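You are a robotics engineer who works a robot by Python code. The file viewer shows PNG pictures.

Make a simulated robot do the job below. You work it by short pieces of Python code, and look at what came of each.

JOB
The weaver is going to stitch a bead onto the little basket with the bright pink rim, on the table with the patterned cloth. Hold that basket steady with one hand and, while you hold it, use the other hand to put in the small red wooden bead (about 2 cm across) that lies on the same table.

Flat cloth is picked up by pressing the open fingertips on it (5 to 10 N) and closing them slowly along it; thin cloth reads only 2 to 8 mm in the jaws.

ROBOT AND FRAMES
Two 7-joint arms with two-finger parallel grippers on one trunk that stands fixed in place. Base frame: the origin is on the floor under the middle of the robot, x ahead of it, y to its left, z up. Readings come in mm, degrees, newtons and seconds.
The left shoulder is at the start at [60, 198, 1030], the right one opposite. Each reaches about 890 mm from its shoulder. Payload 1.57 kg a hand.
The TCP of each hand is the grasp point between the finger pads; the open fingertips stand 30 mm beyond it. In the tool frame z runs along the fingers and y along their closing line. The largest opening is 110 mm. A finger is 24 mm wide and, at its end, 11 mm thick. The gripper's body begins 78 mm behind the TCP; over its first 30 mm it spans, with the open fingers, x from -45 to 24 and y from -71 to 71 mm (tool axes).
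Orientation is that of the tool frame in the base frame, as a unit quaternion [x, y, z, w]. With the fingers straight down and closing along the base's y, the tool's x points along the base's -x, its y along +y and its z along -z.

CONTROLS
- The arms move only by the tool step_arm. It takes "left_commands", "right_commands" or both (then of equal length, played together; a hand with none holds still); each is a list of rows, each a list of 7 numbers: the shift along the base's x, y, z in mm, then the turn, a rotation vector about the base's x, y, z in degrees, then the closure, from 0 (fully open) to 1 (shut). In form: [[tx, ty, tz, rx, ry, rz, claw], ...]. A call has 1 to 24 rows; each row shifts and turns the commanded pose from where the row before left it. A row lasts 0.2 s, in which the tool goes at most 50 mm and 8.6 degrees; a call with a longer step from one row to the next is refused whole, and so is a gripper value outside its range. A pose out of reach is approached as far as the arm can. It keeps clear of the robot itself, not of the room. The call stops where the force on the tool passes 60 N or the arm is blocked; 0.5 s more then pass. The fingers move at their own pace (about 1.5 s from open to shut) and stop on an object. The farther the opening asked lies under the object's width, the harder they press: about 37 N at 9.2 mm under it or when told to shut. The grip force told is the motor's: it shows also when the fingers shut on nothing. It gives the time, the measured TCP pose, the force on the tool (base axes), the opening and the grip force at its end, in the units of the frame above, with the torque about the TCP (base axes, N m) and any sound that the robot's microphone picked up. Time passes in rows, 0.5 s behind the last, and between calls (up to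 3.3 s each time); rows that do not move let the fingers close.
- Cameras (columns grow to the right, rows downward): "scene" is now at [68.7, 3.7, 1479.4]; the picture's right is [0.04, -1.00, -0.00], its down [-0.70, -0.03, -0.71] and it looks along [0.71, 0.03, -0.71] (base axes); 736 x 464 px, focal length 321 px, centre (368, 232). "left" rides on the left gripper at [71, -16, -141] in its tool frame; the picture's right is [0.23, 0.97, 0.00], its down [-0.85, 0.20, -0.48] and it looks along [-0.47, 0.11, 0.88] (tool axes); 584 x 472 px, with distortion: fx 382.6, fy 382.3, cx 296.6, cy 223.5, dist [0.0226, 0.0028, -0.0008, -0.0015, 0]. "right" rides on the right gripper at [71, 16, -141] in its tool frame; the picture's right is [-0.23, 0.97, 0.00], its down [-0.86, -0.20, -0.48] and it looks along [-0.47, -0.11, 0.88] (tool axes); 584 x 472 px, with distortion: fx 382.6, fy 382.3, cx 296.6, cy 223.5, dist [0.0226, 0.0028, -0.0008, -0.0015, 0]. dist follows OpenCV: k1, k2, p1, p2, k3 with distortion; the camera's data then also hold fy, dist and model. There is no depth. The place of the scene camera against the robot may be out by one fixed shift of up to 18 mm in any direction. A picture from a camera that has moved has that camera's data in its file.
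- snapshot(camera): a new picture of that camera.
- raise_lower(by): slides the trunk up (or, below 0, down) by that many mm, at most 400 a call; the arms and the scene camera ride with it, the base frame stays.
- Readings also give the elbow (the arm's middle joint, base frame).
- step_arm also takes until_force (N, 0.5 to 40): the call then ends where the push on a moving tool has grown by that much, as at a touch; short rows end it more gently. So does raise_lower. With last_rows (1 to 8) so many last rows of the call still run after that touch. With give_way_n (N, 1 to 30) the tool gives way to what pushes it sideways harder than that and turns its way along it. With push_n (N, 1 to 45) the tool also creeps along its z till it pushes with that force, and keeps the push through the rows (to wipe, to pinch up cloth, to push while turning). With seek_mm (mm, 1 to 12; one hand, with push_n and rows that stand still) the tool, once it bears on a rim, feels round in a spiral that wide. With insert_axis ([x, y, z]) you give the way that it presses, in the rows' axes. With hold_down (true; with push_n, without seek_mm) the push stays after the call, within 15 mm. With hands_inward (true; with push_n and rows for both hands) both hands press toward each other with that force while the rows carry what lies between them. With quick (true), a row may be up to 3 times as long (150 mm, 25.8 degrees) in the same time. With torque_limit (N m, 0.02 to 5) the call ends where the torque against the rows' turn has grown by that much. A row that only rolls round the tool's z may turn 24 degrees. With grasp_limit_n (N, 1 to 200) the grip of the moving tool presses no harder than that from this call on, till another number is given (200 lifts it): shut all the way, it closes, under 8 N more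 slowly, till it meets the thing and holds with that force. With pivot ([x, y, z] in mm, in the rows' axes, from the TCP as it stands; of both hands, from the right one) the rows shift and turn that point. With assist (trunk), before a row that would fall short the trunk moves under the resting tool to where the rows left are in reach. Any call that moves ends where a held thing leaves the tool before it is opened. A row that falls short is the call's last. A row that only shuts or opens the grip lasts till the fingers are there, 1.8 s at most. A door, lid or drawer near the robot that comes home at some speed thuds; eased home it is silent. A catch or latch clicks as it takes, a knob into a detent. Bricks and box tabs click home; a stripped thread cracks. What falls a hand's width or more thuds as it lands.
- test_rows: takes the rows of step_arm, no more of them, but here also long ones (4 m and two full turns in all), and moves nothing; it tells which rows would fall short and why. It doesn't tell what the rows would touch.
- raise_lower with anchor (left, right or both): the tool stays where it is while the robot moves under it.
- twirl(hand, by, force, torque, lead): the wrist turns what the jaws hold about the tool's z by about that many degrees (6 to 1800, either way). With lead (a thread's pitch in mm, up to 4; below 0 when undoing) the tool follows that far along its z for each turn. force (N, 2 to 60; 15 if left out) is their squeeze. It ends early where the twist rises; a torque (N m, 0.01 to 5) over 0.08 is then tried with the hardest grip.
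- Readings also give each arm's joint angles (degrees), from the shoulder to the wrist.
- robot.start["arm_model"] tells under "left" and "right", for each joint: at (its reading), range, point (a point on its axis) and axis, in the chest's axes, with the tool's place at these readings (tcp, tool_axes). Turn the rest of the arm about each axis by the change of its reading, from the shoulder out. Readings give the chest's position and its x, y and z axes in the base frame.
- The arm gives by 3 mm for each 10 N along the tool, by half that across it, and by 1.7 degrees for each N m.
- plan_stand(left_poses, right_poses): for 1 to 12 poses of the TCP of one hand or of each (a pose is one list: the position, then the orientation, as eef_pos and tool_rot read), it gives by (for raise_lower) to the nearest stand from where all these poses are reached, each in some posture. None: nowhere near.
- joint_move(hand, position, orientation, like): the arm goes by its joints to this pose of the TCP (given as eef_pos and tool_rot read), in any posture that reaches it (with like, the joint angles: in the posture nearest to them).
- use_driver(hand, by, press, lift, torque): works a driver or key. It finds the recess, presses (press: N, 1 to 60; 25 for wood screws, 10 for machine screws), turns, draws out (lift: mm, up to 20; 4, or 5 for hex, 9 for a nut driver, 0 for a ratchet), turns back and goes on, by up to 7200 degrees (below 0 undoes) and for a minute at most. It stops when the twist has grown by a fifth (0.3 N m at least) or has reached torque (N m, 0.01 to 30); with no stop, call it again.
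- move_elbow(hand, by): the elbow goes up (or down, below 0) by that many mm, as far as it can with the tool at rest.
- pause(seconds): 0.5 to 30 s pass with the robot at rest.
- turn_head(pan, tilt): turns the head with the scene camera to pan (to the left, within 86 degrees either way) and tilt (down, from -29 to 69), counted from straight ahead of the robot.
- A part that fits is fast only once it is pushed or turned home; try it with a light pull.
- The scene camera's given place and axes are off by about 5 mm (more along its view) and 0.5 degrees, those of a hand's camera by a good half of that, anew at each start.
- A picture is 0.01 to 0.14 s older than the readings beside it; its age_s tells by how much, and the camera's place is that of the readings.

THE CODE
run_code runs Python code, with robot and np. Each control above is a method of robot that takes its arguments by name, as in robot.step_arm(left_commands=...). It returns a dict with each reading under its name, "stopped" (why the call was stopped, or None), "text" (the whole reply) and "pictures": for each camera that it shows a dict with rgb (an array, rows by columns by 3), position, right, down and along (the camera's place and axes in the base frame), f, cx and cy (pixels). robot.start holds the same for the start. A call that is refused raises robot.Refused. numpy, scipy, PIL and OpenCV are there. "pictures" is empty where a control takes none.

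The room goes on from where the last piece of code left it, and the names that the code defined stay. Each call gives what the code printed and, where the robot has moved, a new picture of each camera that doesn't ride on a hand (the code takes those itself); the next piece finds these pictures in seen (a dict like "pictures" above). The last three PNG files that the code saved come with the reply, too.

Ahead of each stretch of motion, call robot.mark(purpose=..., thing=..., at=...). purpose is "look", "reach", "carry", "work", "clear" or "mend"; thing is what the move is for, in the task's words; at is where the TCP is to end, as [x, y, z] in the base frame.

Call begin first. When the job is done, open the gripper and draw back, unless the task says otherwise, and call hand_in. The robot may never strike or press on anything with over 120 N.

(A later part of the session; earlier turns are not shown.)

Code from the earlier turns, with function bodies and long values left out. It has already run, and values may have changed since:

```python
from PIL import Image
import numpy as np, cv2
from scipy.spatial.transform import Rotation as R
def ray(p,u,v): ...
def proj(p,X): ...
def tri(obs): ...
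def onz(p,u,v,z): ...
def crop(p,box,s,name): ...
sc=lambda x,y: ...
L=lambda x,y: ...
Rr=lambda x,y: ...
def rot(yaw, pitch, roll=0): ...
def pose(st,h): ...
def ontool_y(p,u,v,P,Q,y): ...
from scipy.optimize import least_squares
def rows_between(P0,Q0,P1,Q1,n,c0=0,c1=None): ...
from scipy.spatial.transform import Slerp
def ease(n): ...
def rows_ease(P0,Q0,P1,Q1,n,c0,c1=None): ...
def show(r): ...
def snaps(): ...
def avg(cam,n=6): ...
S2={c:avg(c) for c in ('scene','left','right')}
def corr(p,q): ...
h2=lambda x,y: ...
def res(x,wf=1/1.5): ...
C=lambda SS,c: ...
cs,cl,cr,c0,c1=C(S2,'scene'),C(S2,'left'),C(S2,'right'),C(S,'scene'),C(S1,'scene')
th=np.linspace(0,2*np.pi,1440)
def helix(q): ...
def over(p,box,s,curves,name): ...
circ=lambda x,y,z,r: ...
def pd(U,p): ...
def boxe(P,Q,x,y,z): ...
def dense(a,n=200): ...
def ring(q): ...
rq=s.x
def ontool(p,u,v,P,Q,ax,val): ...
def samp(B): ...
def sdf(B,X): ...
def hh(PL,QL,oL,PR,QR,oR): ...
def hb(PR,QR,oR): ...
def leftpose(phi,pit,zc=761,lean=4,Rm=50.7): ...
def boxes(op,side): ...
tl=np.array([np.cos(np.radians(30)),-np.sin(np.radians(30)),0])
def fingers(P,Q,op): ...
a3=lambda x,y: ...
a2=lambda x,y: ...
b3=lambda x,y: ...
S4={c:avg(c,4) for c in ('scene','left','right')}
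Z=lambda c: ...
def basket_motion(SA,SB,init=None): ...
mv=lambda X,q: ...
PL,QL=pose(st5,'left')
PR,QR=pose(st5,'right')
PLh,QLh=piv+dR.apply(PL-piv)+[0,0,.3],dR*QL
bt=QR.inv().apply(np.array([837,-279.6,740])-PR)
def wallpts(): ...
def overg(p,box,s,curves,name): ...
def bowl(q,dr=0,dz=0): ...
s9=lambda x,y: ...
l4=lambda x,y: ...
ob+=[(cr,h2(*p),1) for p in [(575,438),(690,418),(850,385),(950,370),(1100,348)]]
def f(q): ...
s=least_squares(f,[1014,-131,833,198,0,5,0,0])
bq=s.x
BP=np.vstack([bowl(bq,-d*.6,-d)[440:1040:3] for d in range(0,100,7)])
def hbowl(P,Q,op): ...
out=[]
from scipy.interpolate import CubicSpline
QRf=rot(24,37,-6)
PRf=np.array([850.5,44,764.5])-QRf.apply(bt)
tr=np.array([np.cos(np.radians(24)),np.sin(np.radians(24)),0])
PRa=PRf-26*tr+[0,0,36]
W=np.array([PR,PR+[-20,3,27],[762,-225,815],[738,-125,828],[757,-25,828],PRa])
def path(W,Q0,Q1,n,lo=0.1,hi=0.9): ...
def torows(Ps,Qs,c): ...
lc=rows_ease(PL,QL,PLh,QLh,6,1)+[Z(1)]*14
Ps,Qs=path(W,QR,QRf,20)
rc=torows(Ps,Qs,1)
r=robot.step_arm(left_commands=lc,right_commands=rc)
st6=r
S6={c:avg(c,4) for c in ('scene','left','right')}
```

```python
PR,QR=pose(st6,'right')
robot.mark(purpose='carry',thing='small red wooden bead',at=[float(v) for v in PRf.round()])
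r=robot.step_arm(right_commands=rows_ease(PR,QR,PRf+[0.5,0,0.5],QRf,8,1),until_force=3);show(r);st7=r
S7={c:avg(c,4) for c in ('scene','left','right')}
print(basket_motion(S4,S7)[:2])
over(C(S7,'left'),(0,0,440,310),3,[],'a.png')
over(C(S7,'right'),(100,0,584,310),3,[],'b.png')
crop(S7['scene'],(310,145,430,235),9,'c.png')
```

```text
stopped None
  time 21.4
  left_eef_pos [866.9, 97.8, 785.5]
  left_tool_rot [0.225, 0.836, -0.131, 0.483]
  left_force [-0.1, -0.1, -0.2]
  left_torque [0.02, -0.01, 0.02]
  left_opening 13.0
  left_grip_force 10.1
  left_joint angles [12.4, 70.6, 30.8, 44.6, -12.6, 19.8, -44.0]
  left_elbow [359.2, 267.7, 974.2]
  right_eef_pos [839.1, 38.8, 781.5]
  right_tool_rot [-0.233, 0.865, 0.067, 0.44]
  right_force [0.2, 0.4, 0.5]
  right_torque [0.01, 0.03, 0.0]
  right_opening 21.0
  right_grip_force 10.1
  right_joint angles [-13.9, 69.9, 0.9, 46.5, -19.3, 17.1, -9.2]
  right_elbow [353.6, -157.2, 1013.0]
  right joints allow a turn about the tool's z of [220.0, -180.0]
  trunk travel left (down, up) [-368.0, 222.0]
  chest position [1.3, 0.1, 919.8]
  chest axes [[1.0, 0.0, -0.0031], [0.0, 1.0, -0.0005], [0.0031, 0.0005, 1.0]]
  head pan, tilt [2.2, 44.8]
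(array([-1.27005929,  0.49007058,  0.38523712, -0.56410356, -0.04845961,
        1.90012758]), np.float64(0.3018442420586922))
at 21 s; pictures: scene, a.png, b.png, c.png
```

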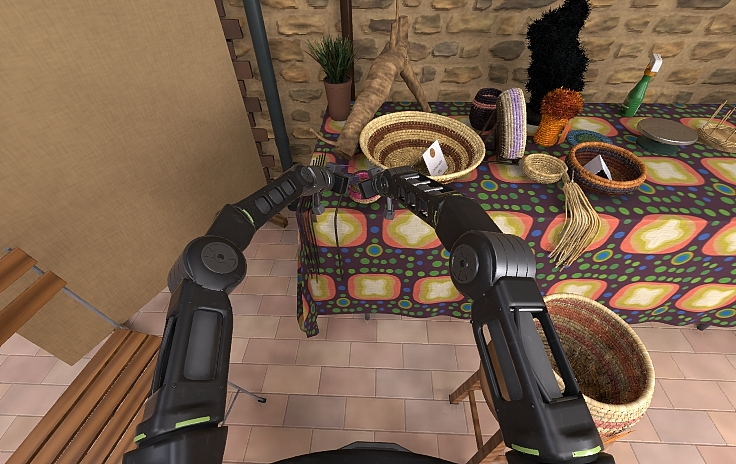

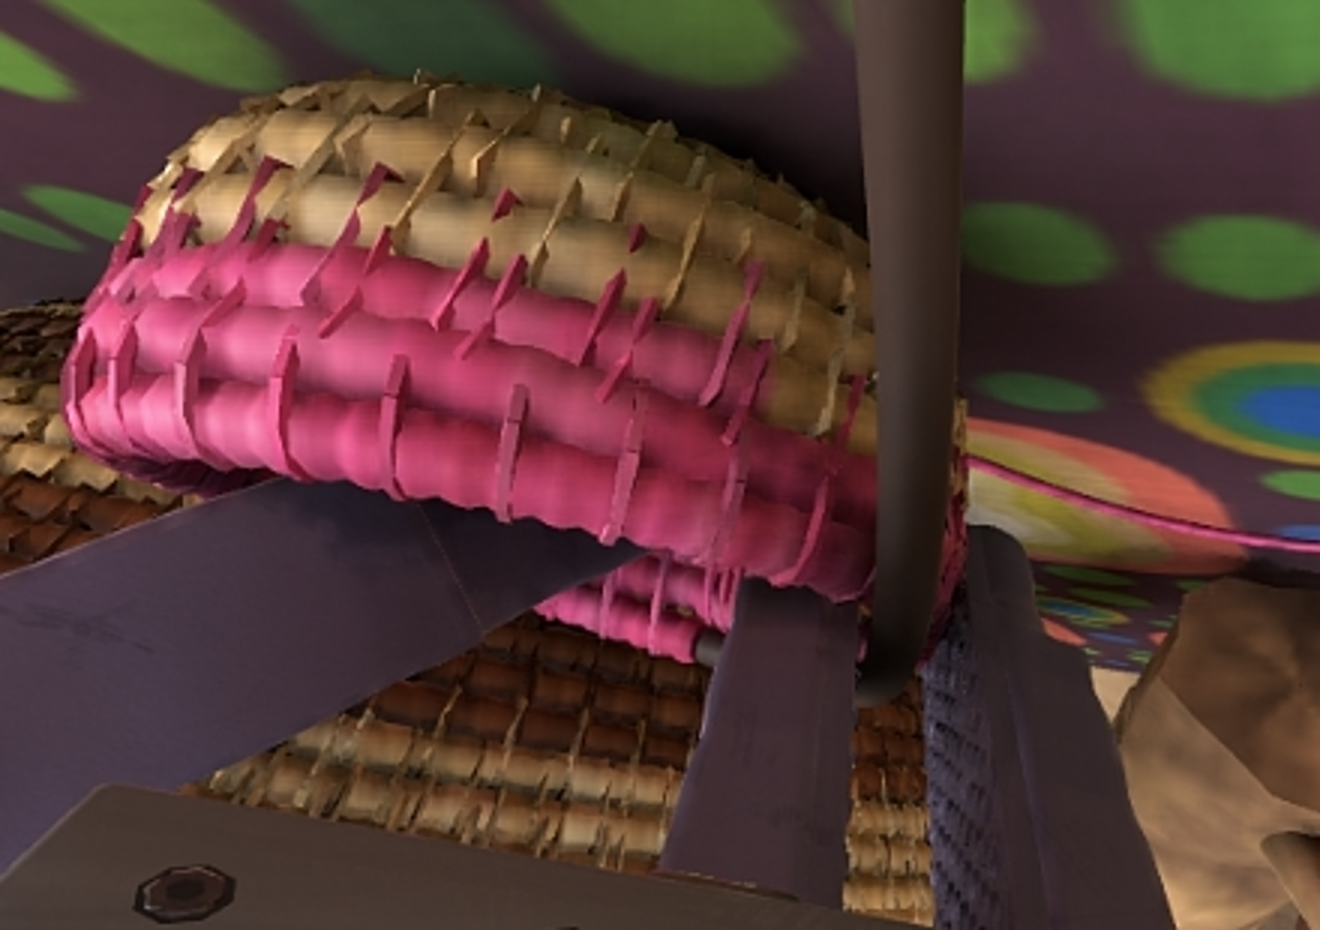

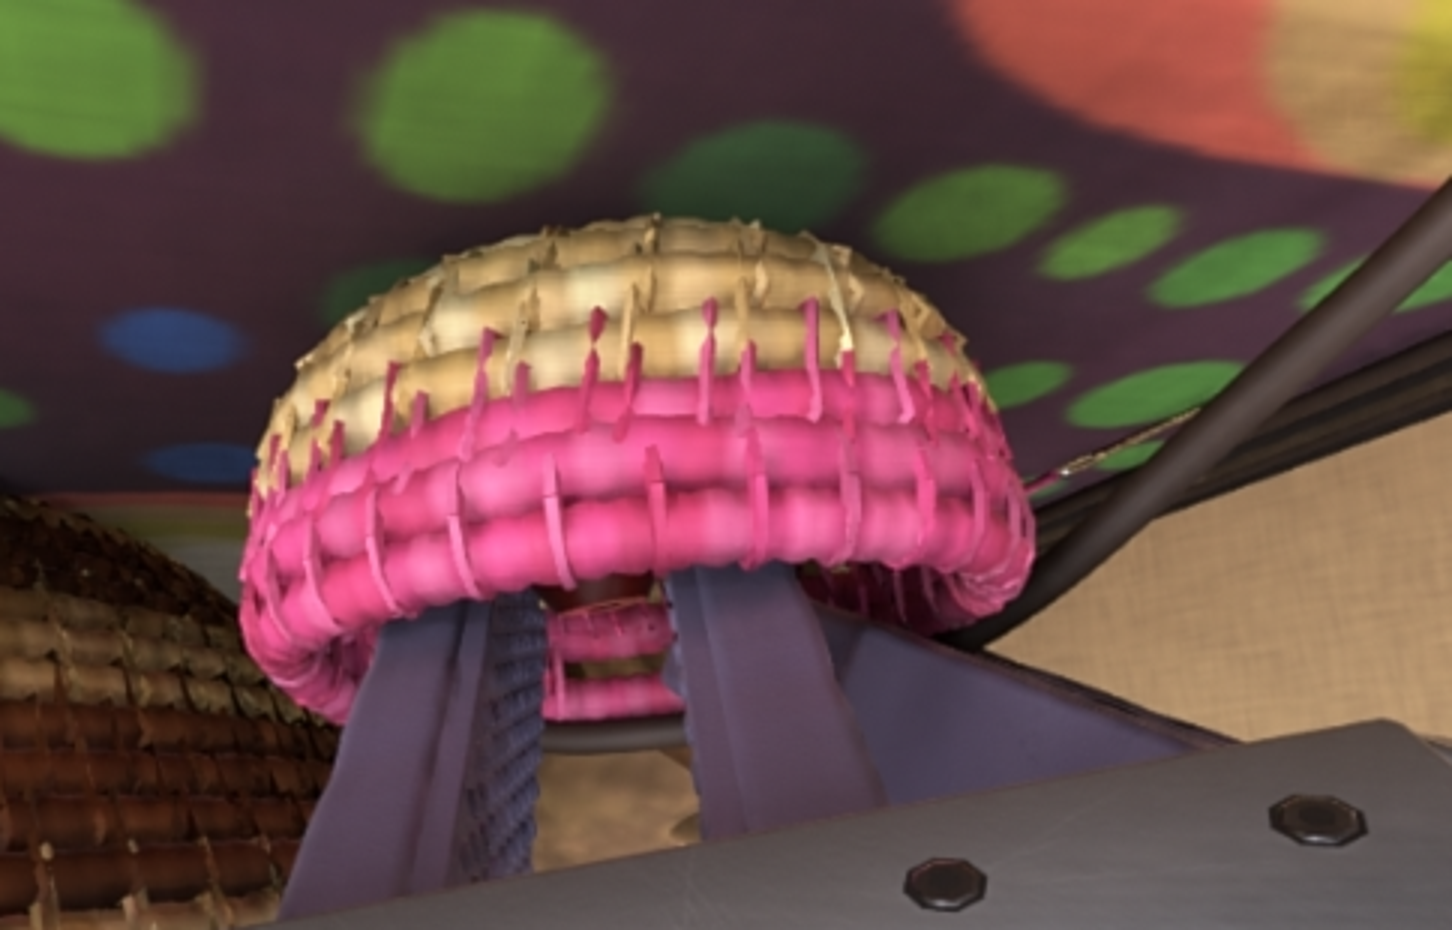

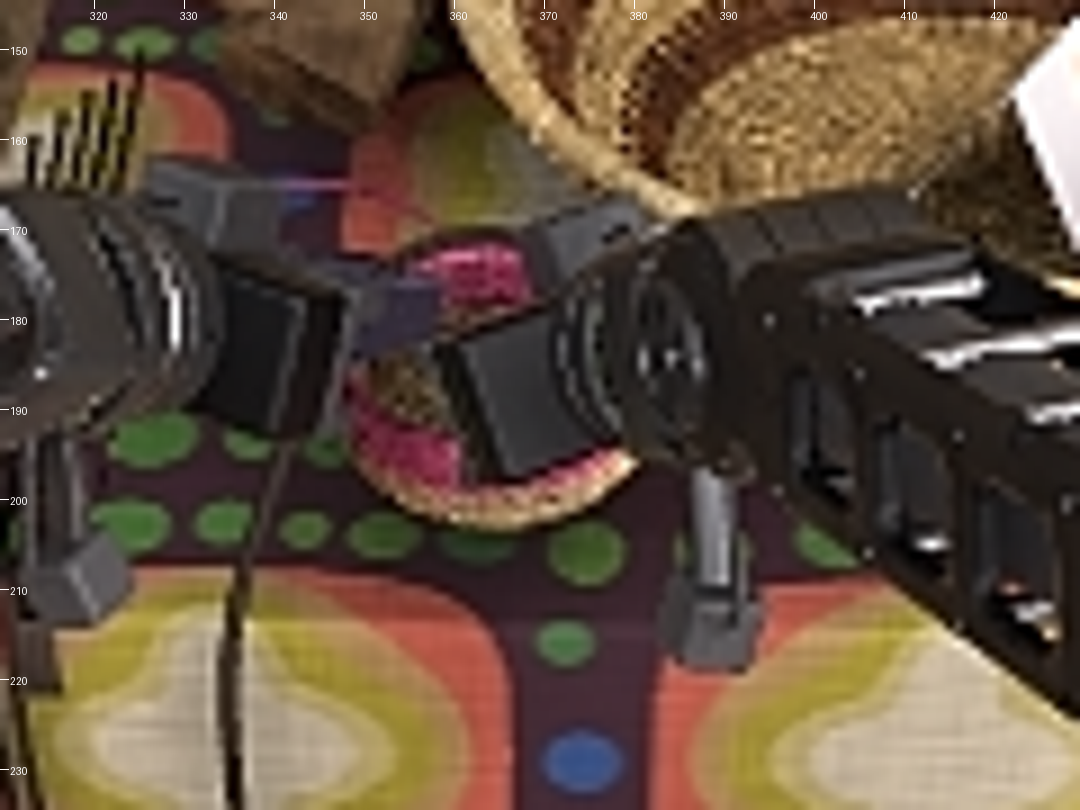

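```python
PR,QR=pose(st7,'right');PL,QL=pose(st7,'left')
W=np.array([PR,PR-26*tr+[0,0,36],[770,-5,855],[700,-85,885]])
Ps,Qs=path(W,QR,rot(24,40),12,0.3,1)
print([(hbowl(P,Q,28),float(hb(P,Q,28)),float(min(hh(PL,QL,13,P,Q,28)))) for P,Q in zip(Ps,Qs)])
robot.mark(purpose='clear',thing='small red wooden bead',at=[700,-85,885])
r=robot.step_arm(right_commands=[Z(0.745)]*3)
print(r['stopped'],r['right_opening'],r['right_force'],r['left_opening'],r['left_grip_force'])
if r['stopped'] is None and r['right_opening']>26:
    r=robot.step_arm(right_commands=torows(Ps,Qs,0.745))
show(r);st8=r
S8={c:avg(c,4) for c in ('scene','left','right')}
over(C(S8,'right'),(100,0,584,310),3,[],'b.png')
crop(S8['scene'],(310,145,430,235),9,'c.png')
```

```text
[(10.8, 4.9, 7.5), (16.1, 7.4, 10.4), (17.8, 12.5, 11.9), (14.7, 17.7, 21.1), (15.6, 22.3, 27.1), (15.5, 33.7, 35.2), (23.5, 51.5, 45.2), (34.1, 71.5, 65.1), (44.8, 91.4, 87.5), (55.0, 110.0, 108.5), (64.2, 125.8, 126.4), (71.5, 137.5, 139.8), (75.9, 144.3, 147.6)]
None 27.9 [-0.1, 0.6, 0.0] 13.0 9.8
stopped None
  time 25.5
  left_eef_pos [866.9, 97.5, 785.4]
  left_tool_rot [0.225, 0.836, -0.132, 0.484]
  left_force [-1.1, 0.4, -0.3]
  left_torque [0.04, -0.03, -0.01]
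  left_opening 13.0
  left_grip_force 10.1
  left_joint angles [12.4, 70.7, 30.8, 44.3, -12.6, 19.9, -44.0]
  left_elbow [358.9, 269.7, 973.0]
  right_eef_pos [699.3, -85.9, 885.8]
  right_tool_rot [-0.189, 0.885, 0.087, 0.415]
  right_force [-0.2, 0.3, 1.2]
  right_torque [0.0, -0.02, -0.02]
  right_opening 27.9
  right_grip_force 0.2
  right_joint angles [-7.6, 27.2, 2.2, 96.4, -16.3, 11.9, -8.9]
  right_elbow [230.5, -261.5, 1169.5]
  right joints allow a turn about the tool's z of [250.0, -200.0]
  trunk travel left (down, up) [-368.0, 222.0]
  chest position [0.9, -0.2, 919.8]
  chest axes [[1.0, 0.0, -0.0027], [0.0, 1.0, -0.0001], [0.0027, 0.0001, 1.0]]
  head pan, tilt [2.2, 44.8]
at 25 s; pictures: scene, b.png, c.png
```

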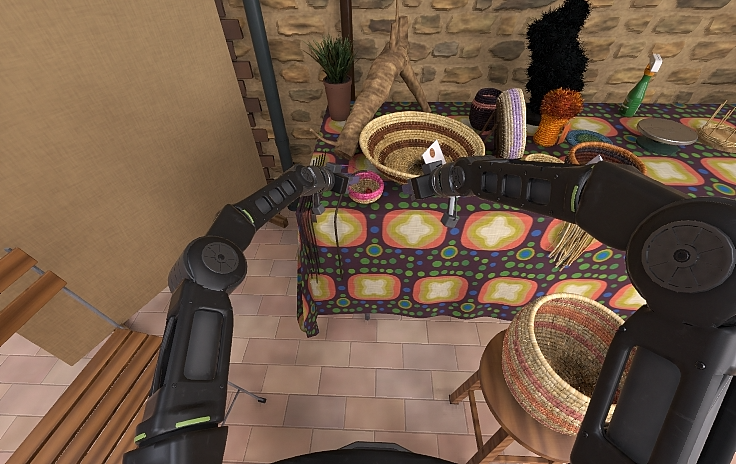

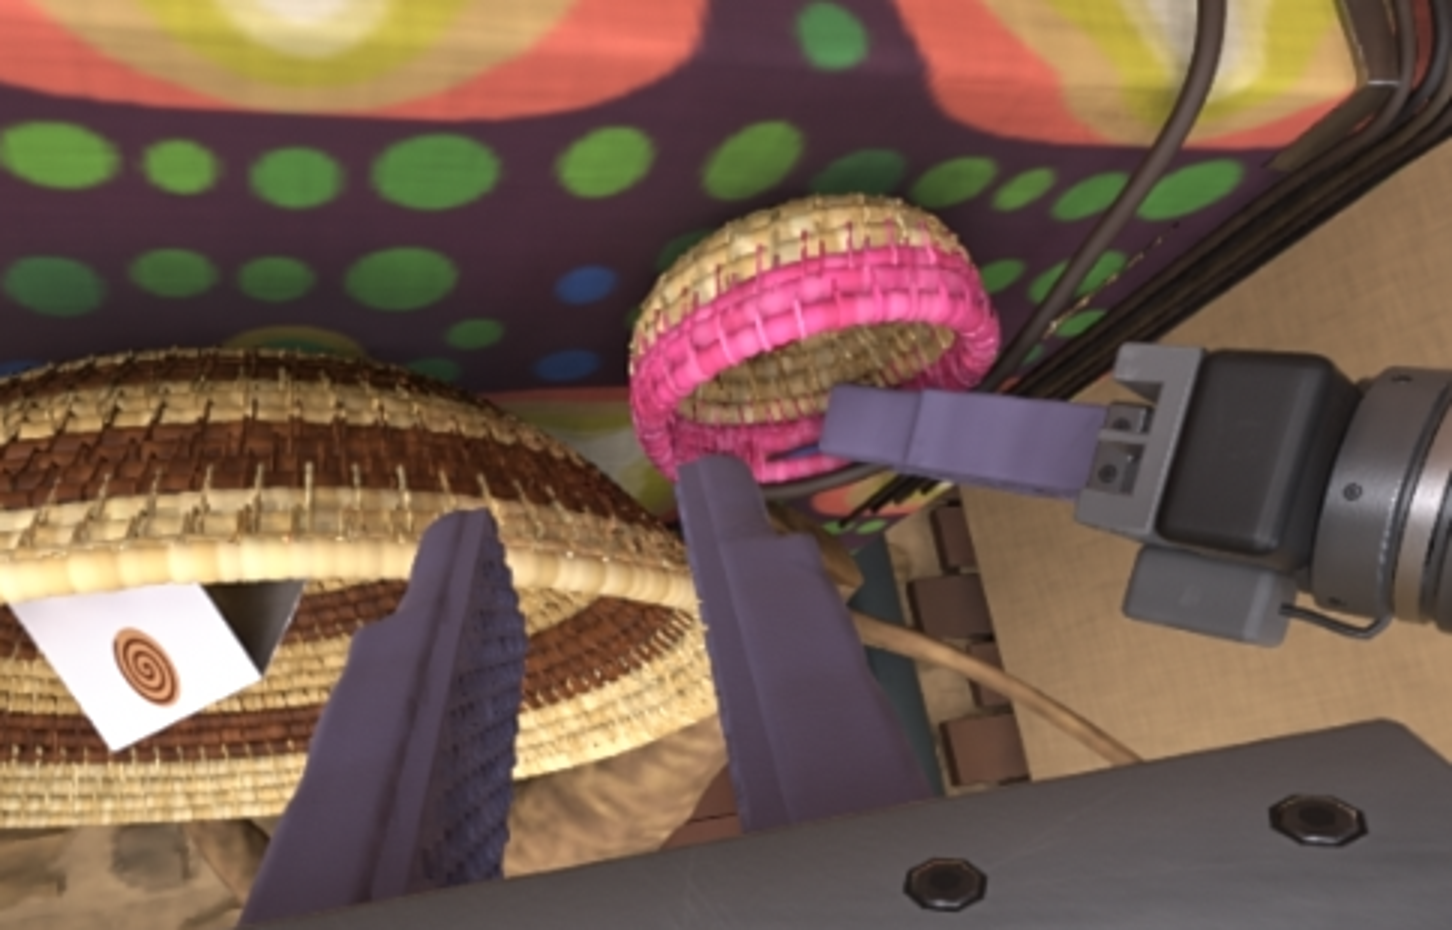

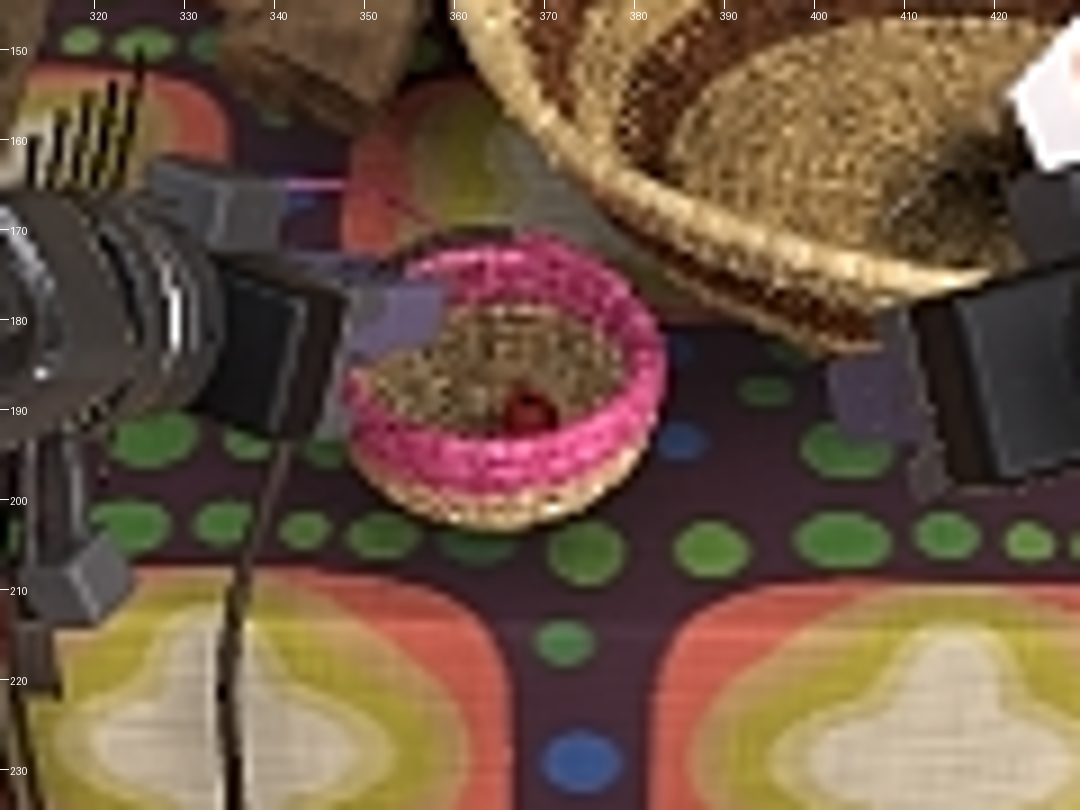

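```python
PL,QL=pose(st8,'left')
W=np.array([PL,PL-28*tl+[0,0,29],PL-80*tl+[0,0,68],PL-160*tl+[0,0,105]])
Ps,Qs=path(W,QL,QL,12)
robot.mark(purpose='clear',thing='little basket with the bright pink rim',at=[float(v) for v in W[-1].round()])
r=robot.step_arm(left_commands=[Z(0.71)]*2);print(r['stopped'],r['left_opening'],r['left_force'])
if r['stopped'] is None and r['left_opening']>28:
    r=robot.step_arm(left_commands=torows(Ps,Qs,0.71))
show(r);st9=r
S9={c:avg(c,6) for c in ('scene','left','right')}
over(C(S9,'right'),(100,0,584,310),3,[],'b.png')
crop(S9['scene'],(290,100,520,240),5,'c.png')
Image.fromarray(np.clip(3*np.abs(S9['scene']['rgb'].astype(int)-S2['scene']['rgb']),0,255).astype(np.uint8)).resize((1472,928)).save('d.png')
```

```text
None 32.0 [0.1, -1.0, -0.6]
stopped None
  time 29.3
  left_eef_pos [726.2, 177.6, 890.1]
  left_tool_rot [0.224, 0.836, -0.13, 0.484]
  left_force [-0.2, -0.8, -0.7]
  left_torque [0.0, -0.02, 0.03]
  left_opening 32.0
  left_grip_force 0.0
  left_joint angles [37.1, 34.9, 43.0, 92.2, -7.0, 12.0, -43.7]
  left_elbow [229.8, 373.2, 1109.6]
  right_eef_pos [699.3, -85.6, 885.9]
  right_tool_rot [-0.189, 0.885, 0.087, 0.415]
  right_force [-0.6, -0.7, -0.7]
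  right_torque [-0.01, 0.02, -0.03]
  right_opening 27.9
  right_grip_force 0.1
  right_joint angles [-7.5, 27.2, 2.3, 96.3, -16.2, 11.9, -8.9]
  right_elbow [230.5, -261.5, 1169.5]
  left joints allow a turn about the tool's z of [180.0, -270.0]
  trunk travel left (down, up) [-368.0, 222.0]
  chest position [0.9, 0.5, 919.6]
  chest axes [[1.0, 0.0, -0.0022], [0.0, 1.0, -0.0004], [0.0022, 0.0004, 1.0]]
  head pan, tilt [2.2, 44.8]
at 29 s; pictures: scene, b.png, c.png, d.png
```

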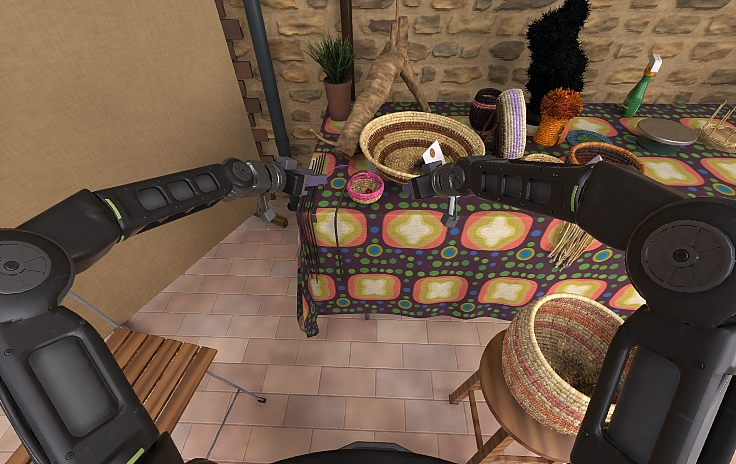

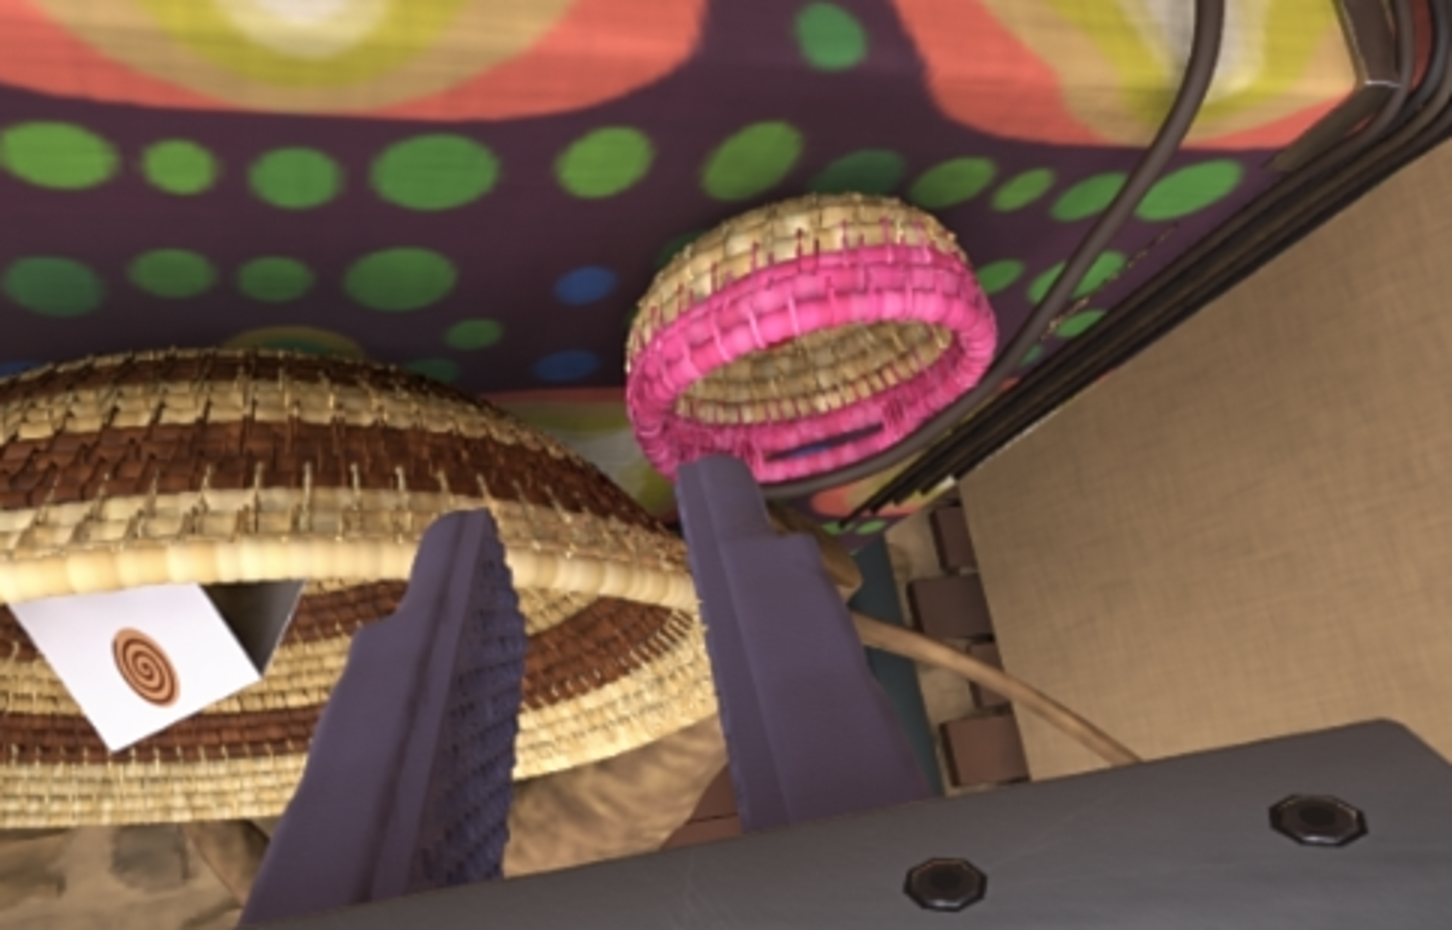

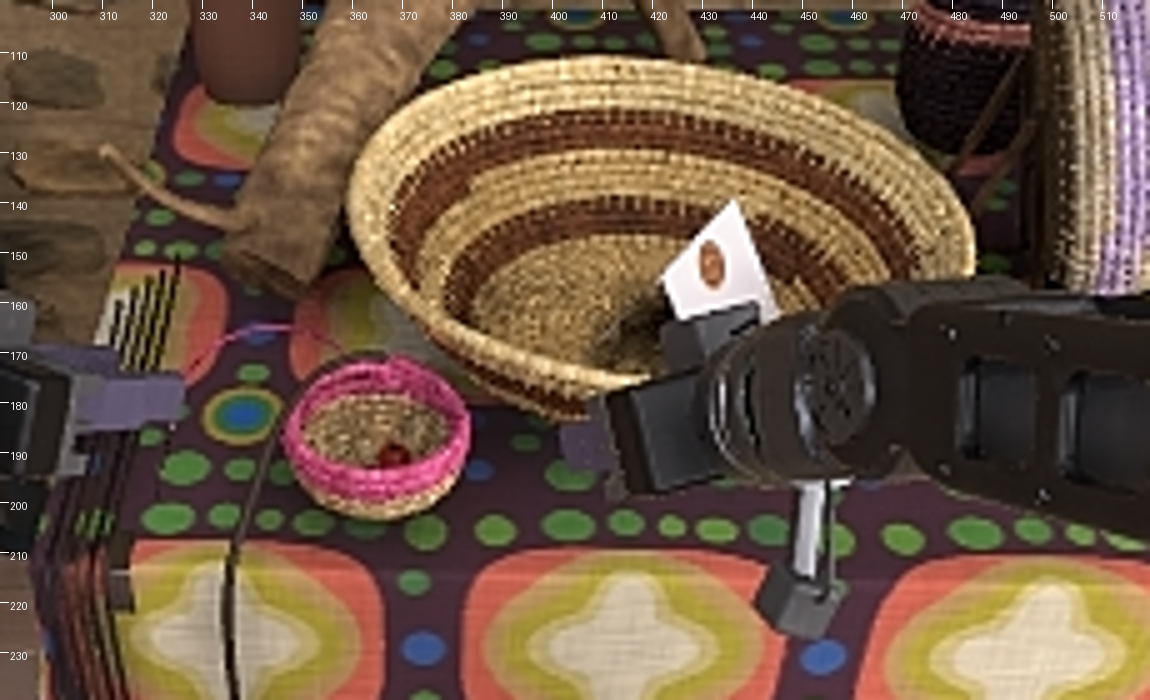

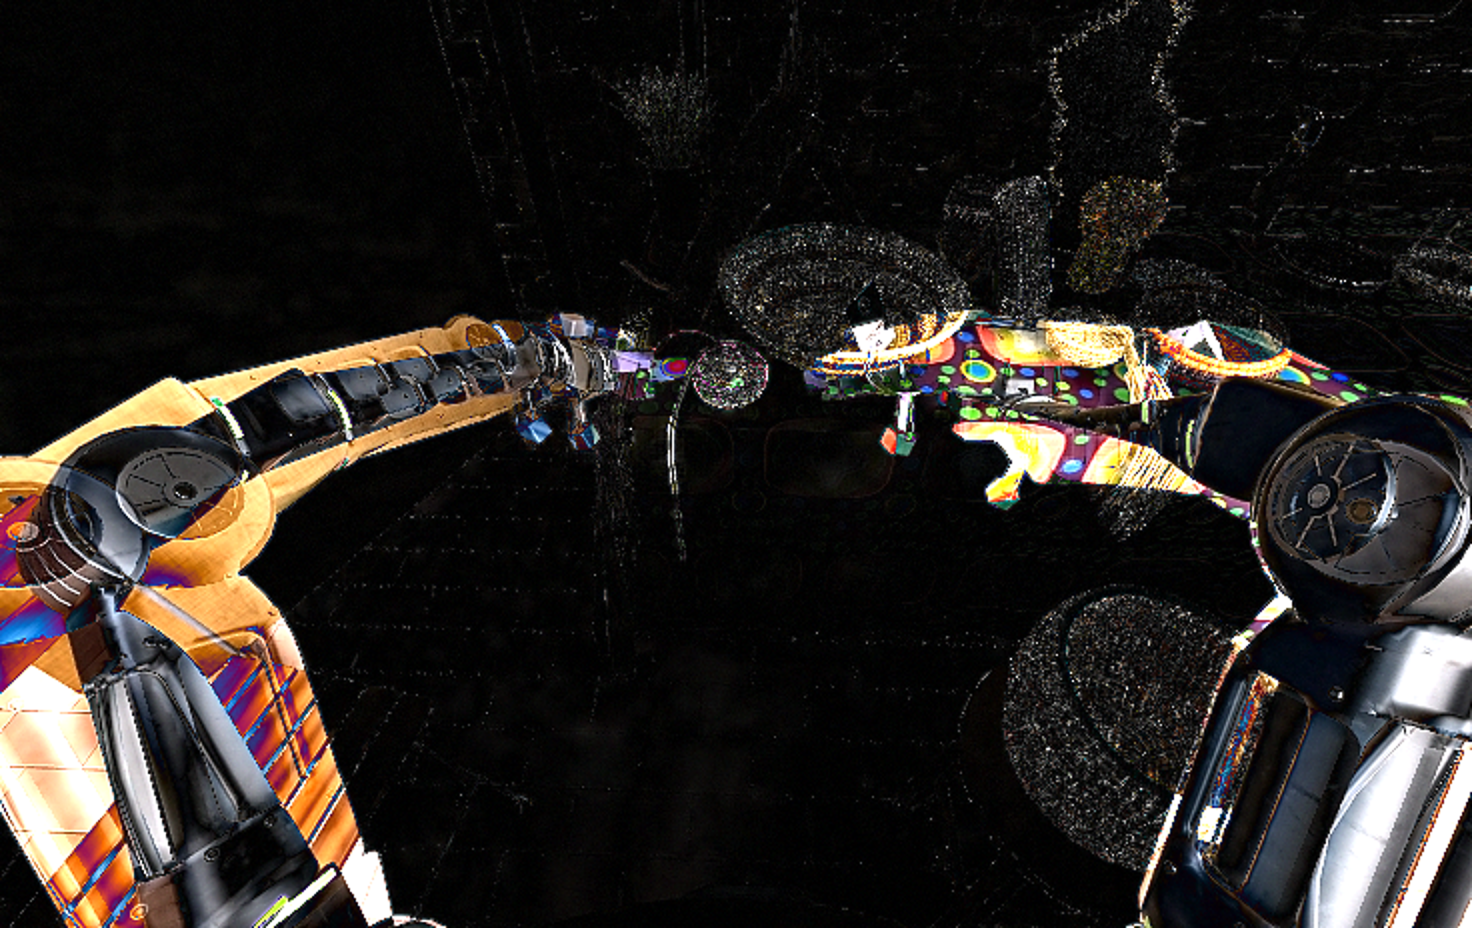

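Request:
hand_in()

```text
Handed in.
```

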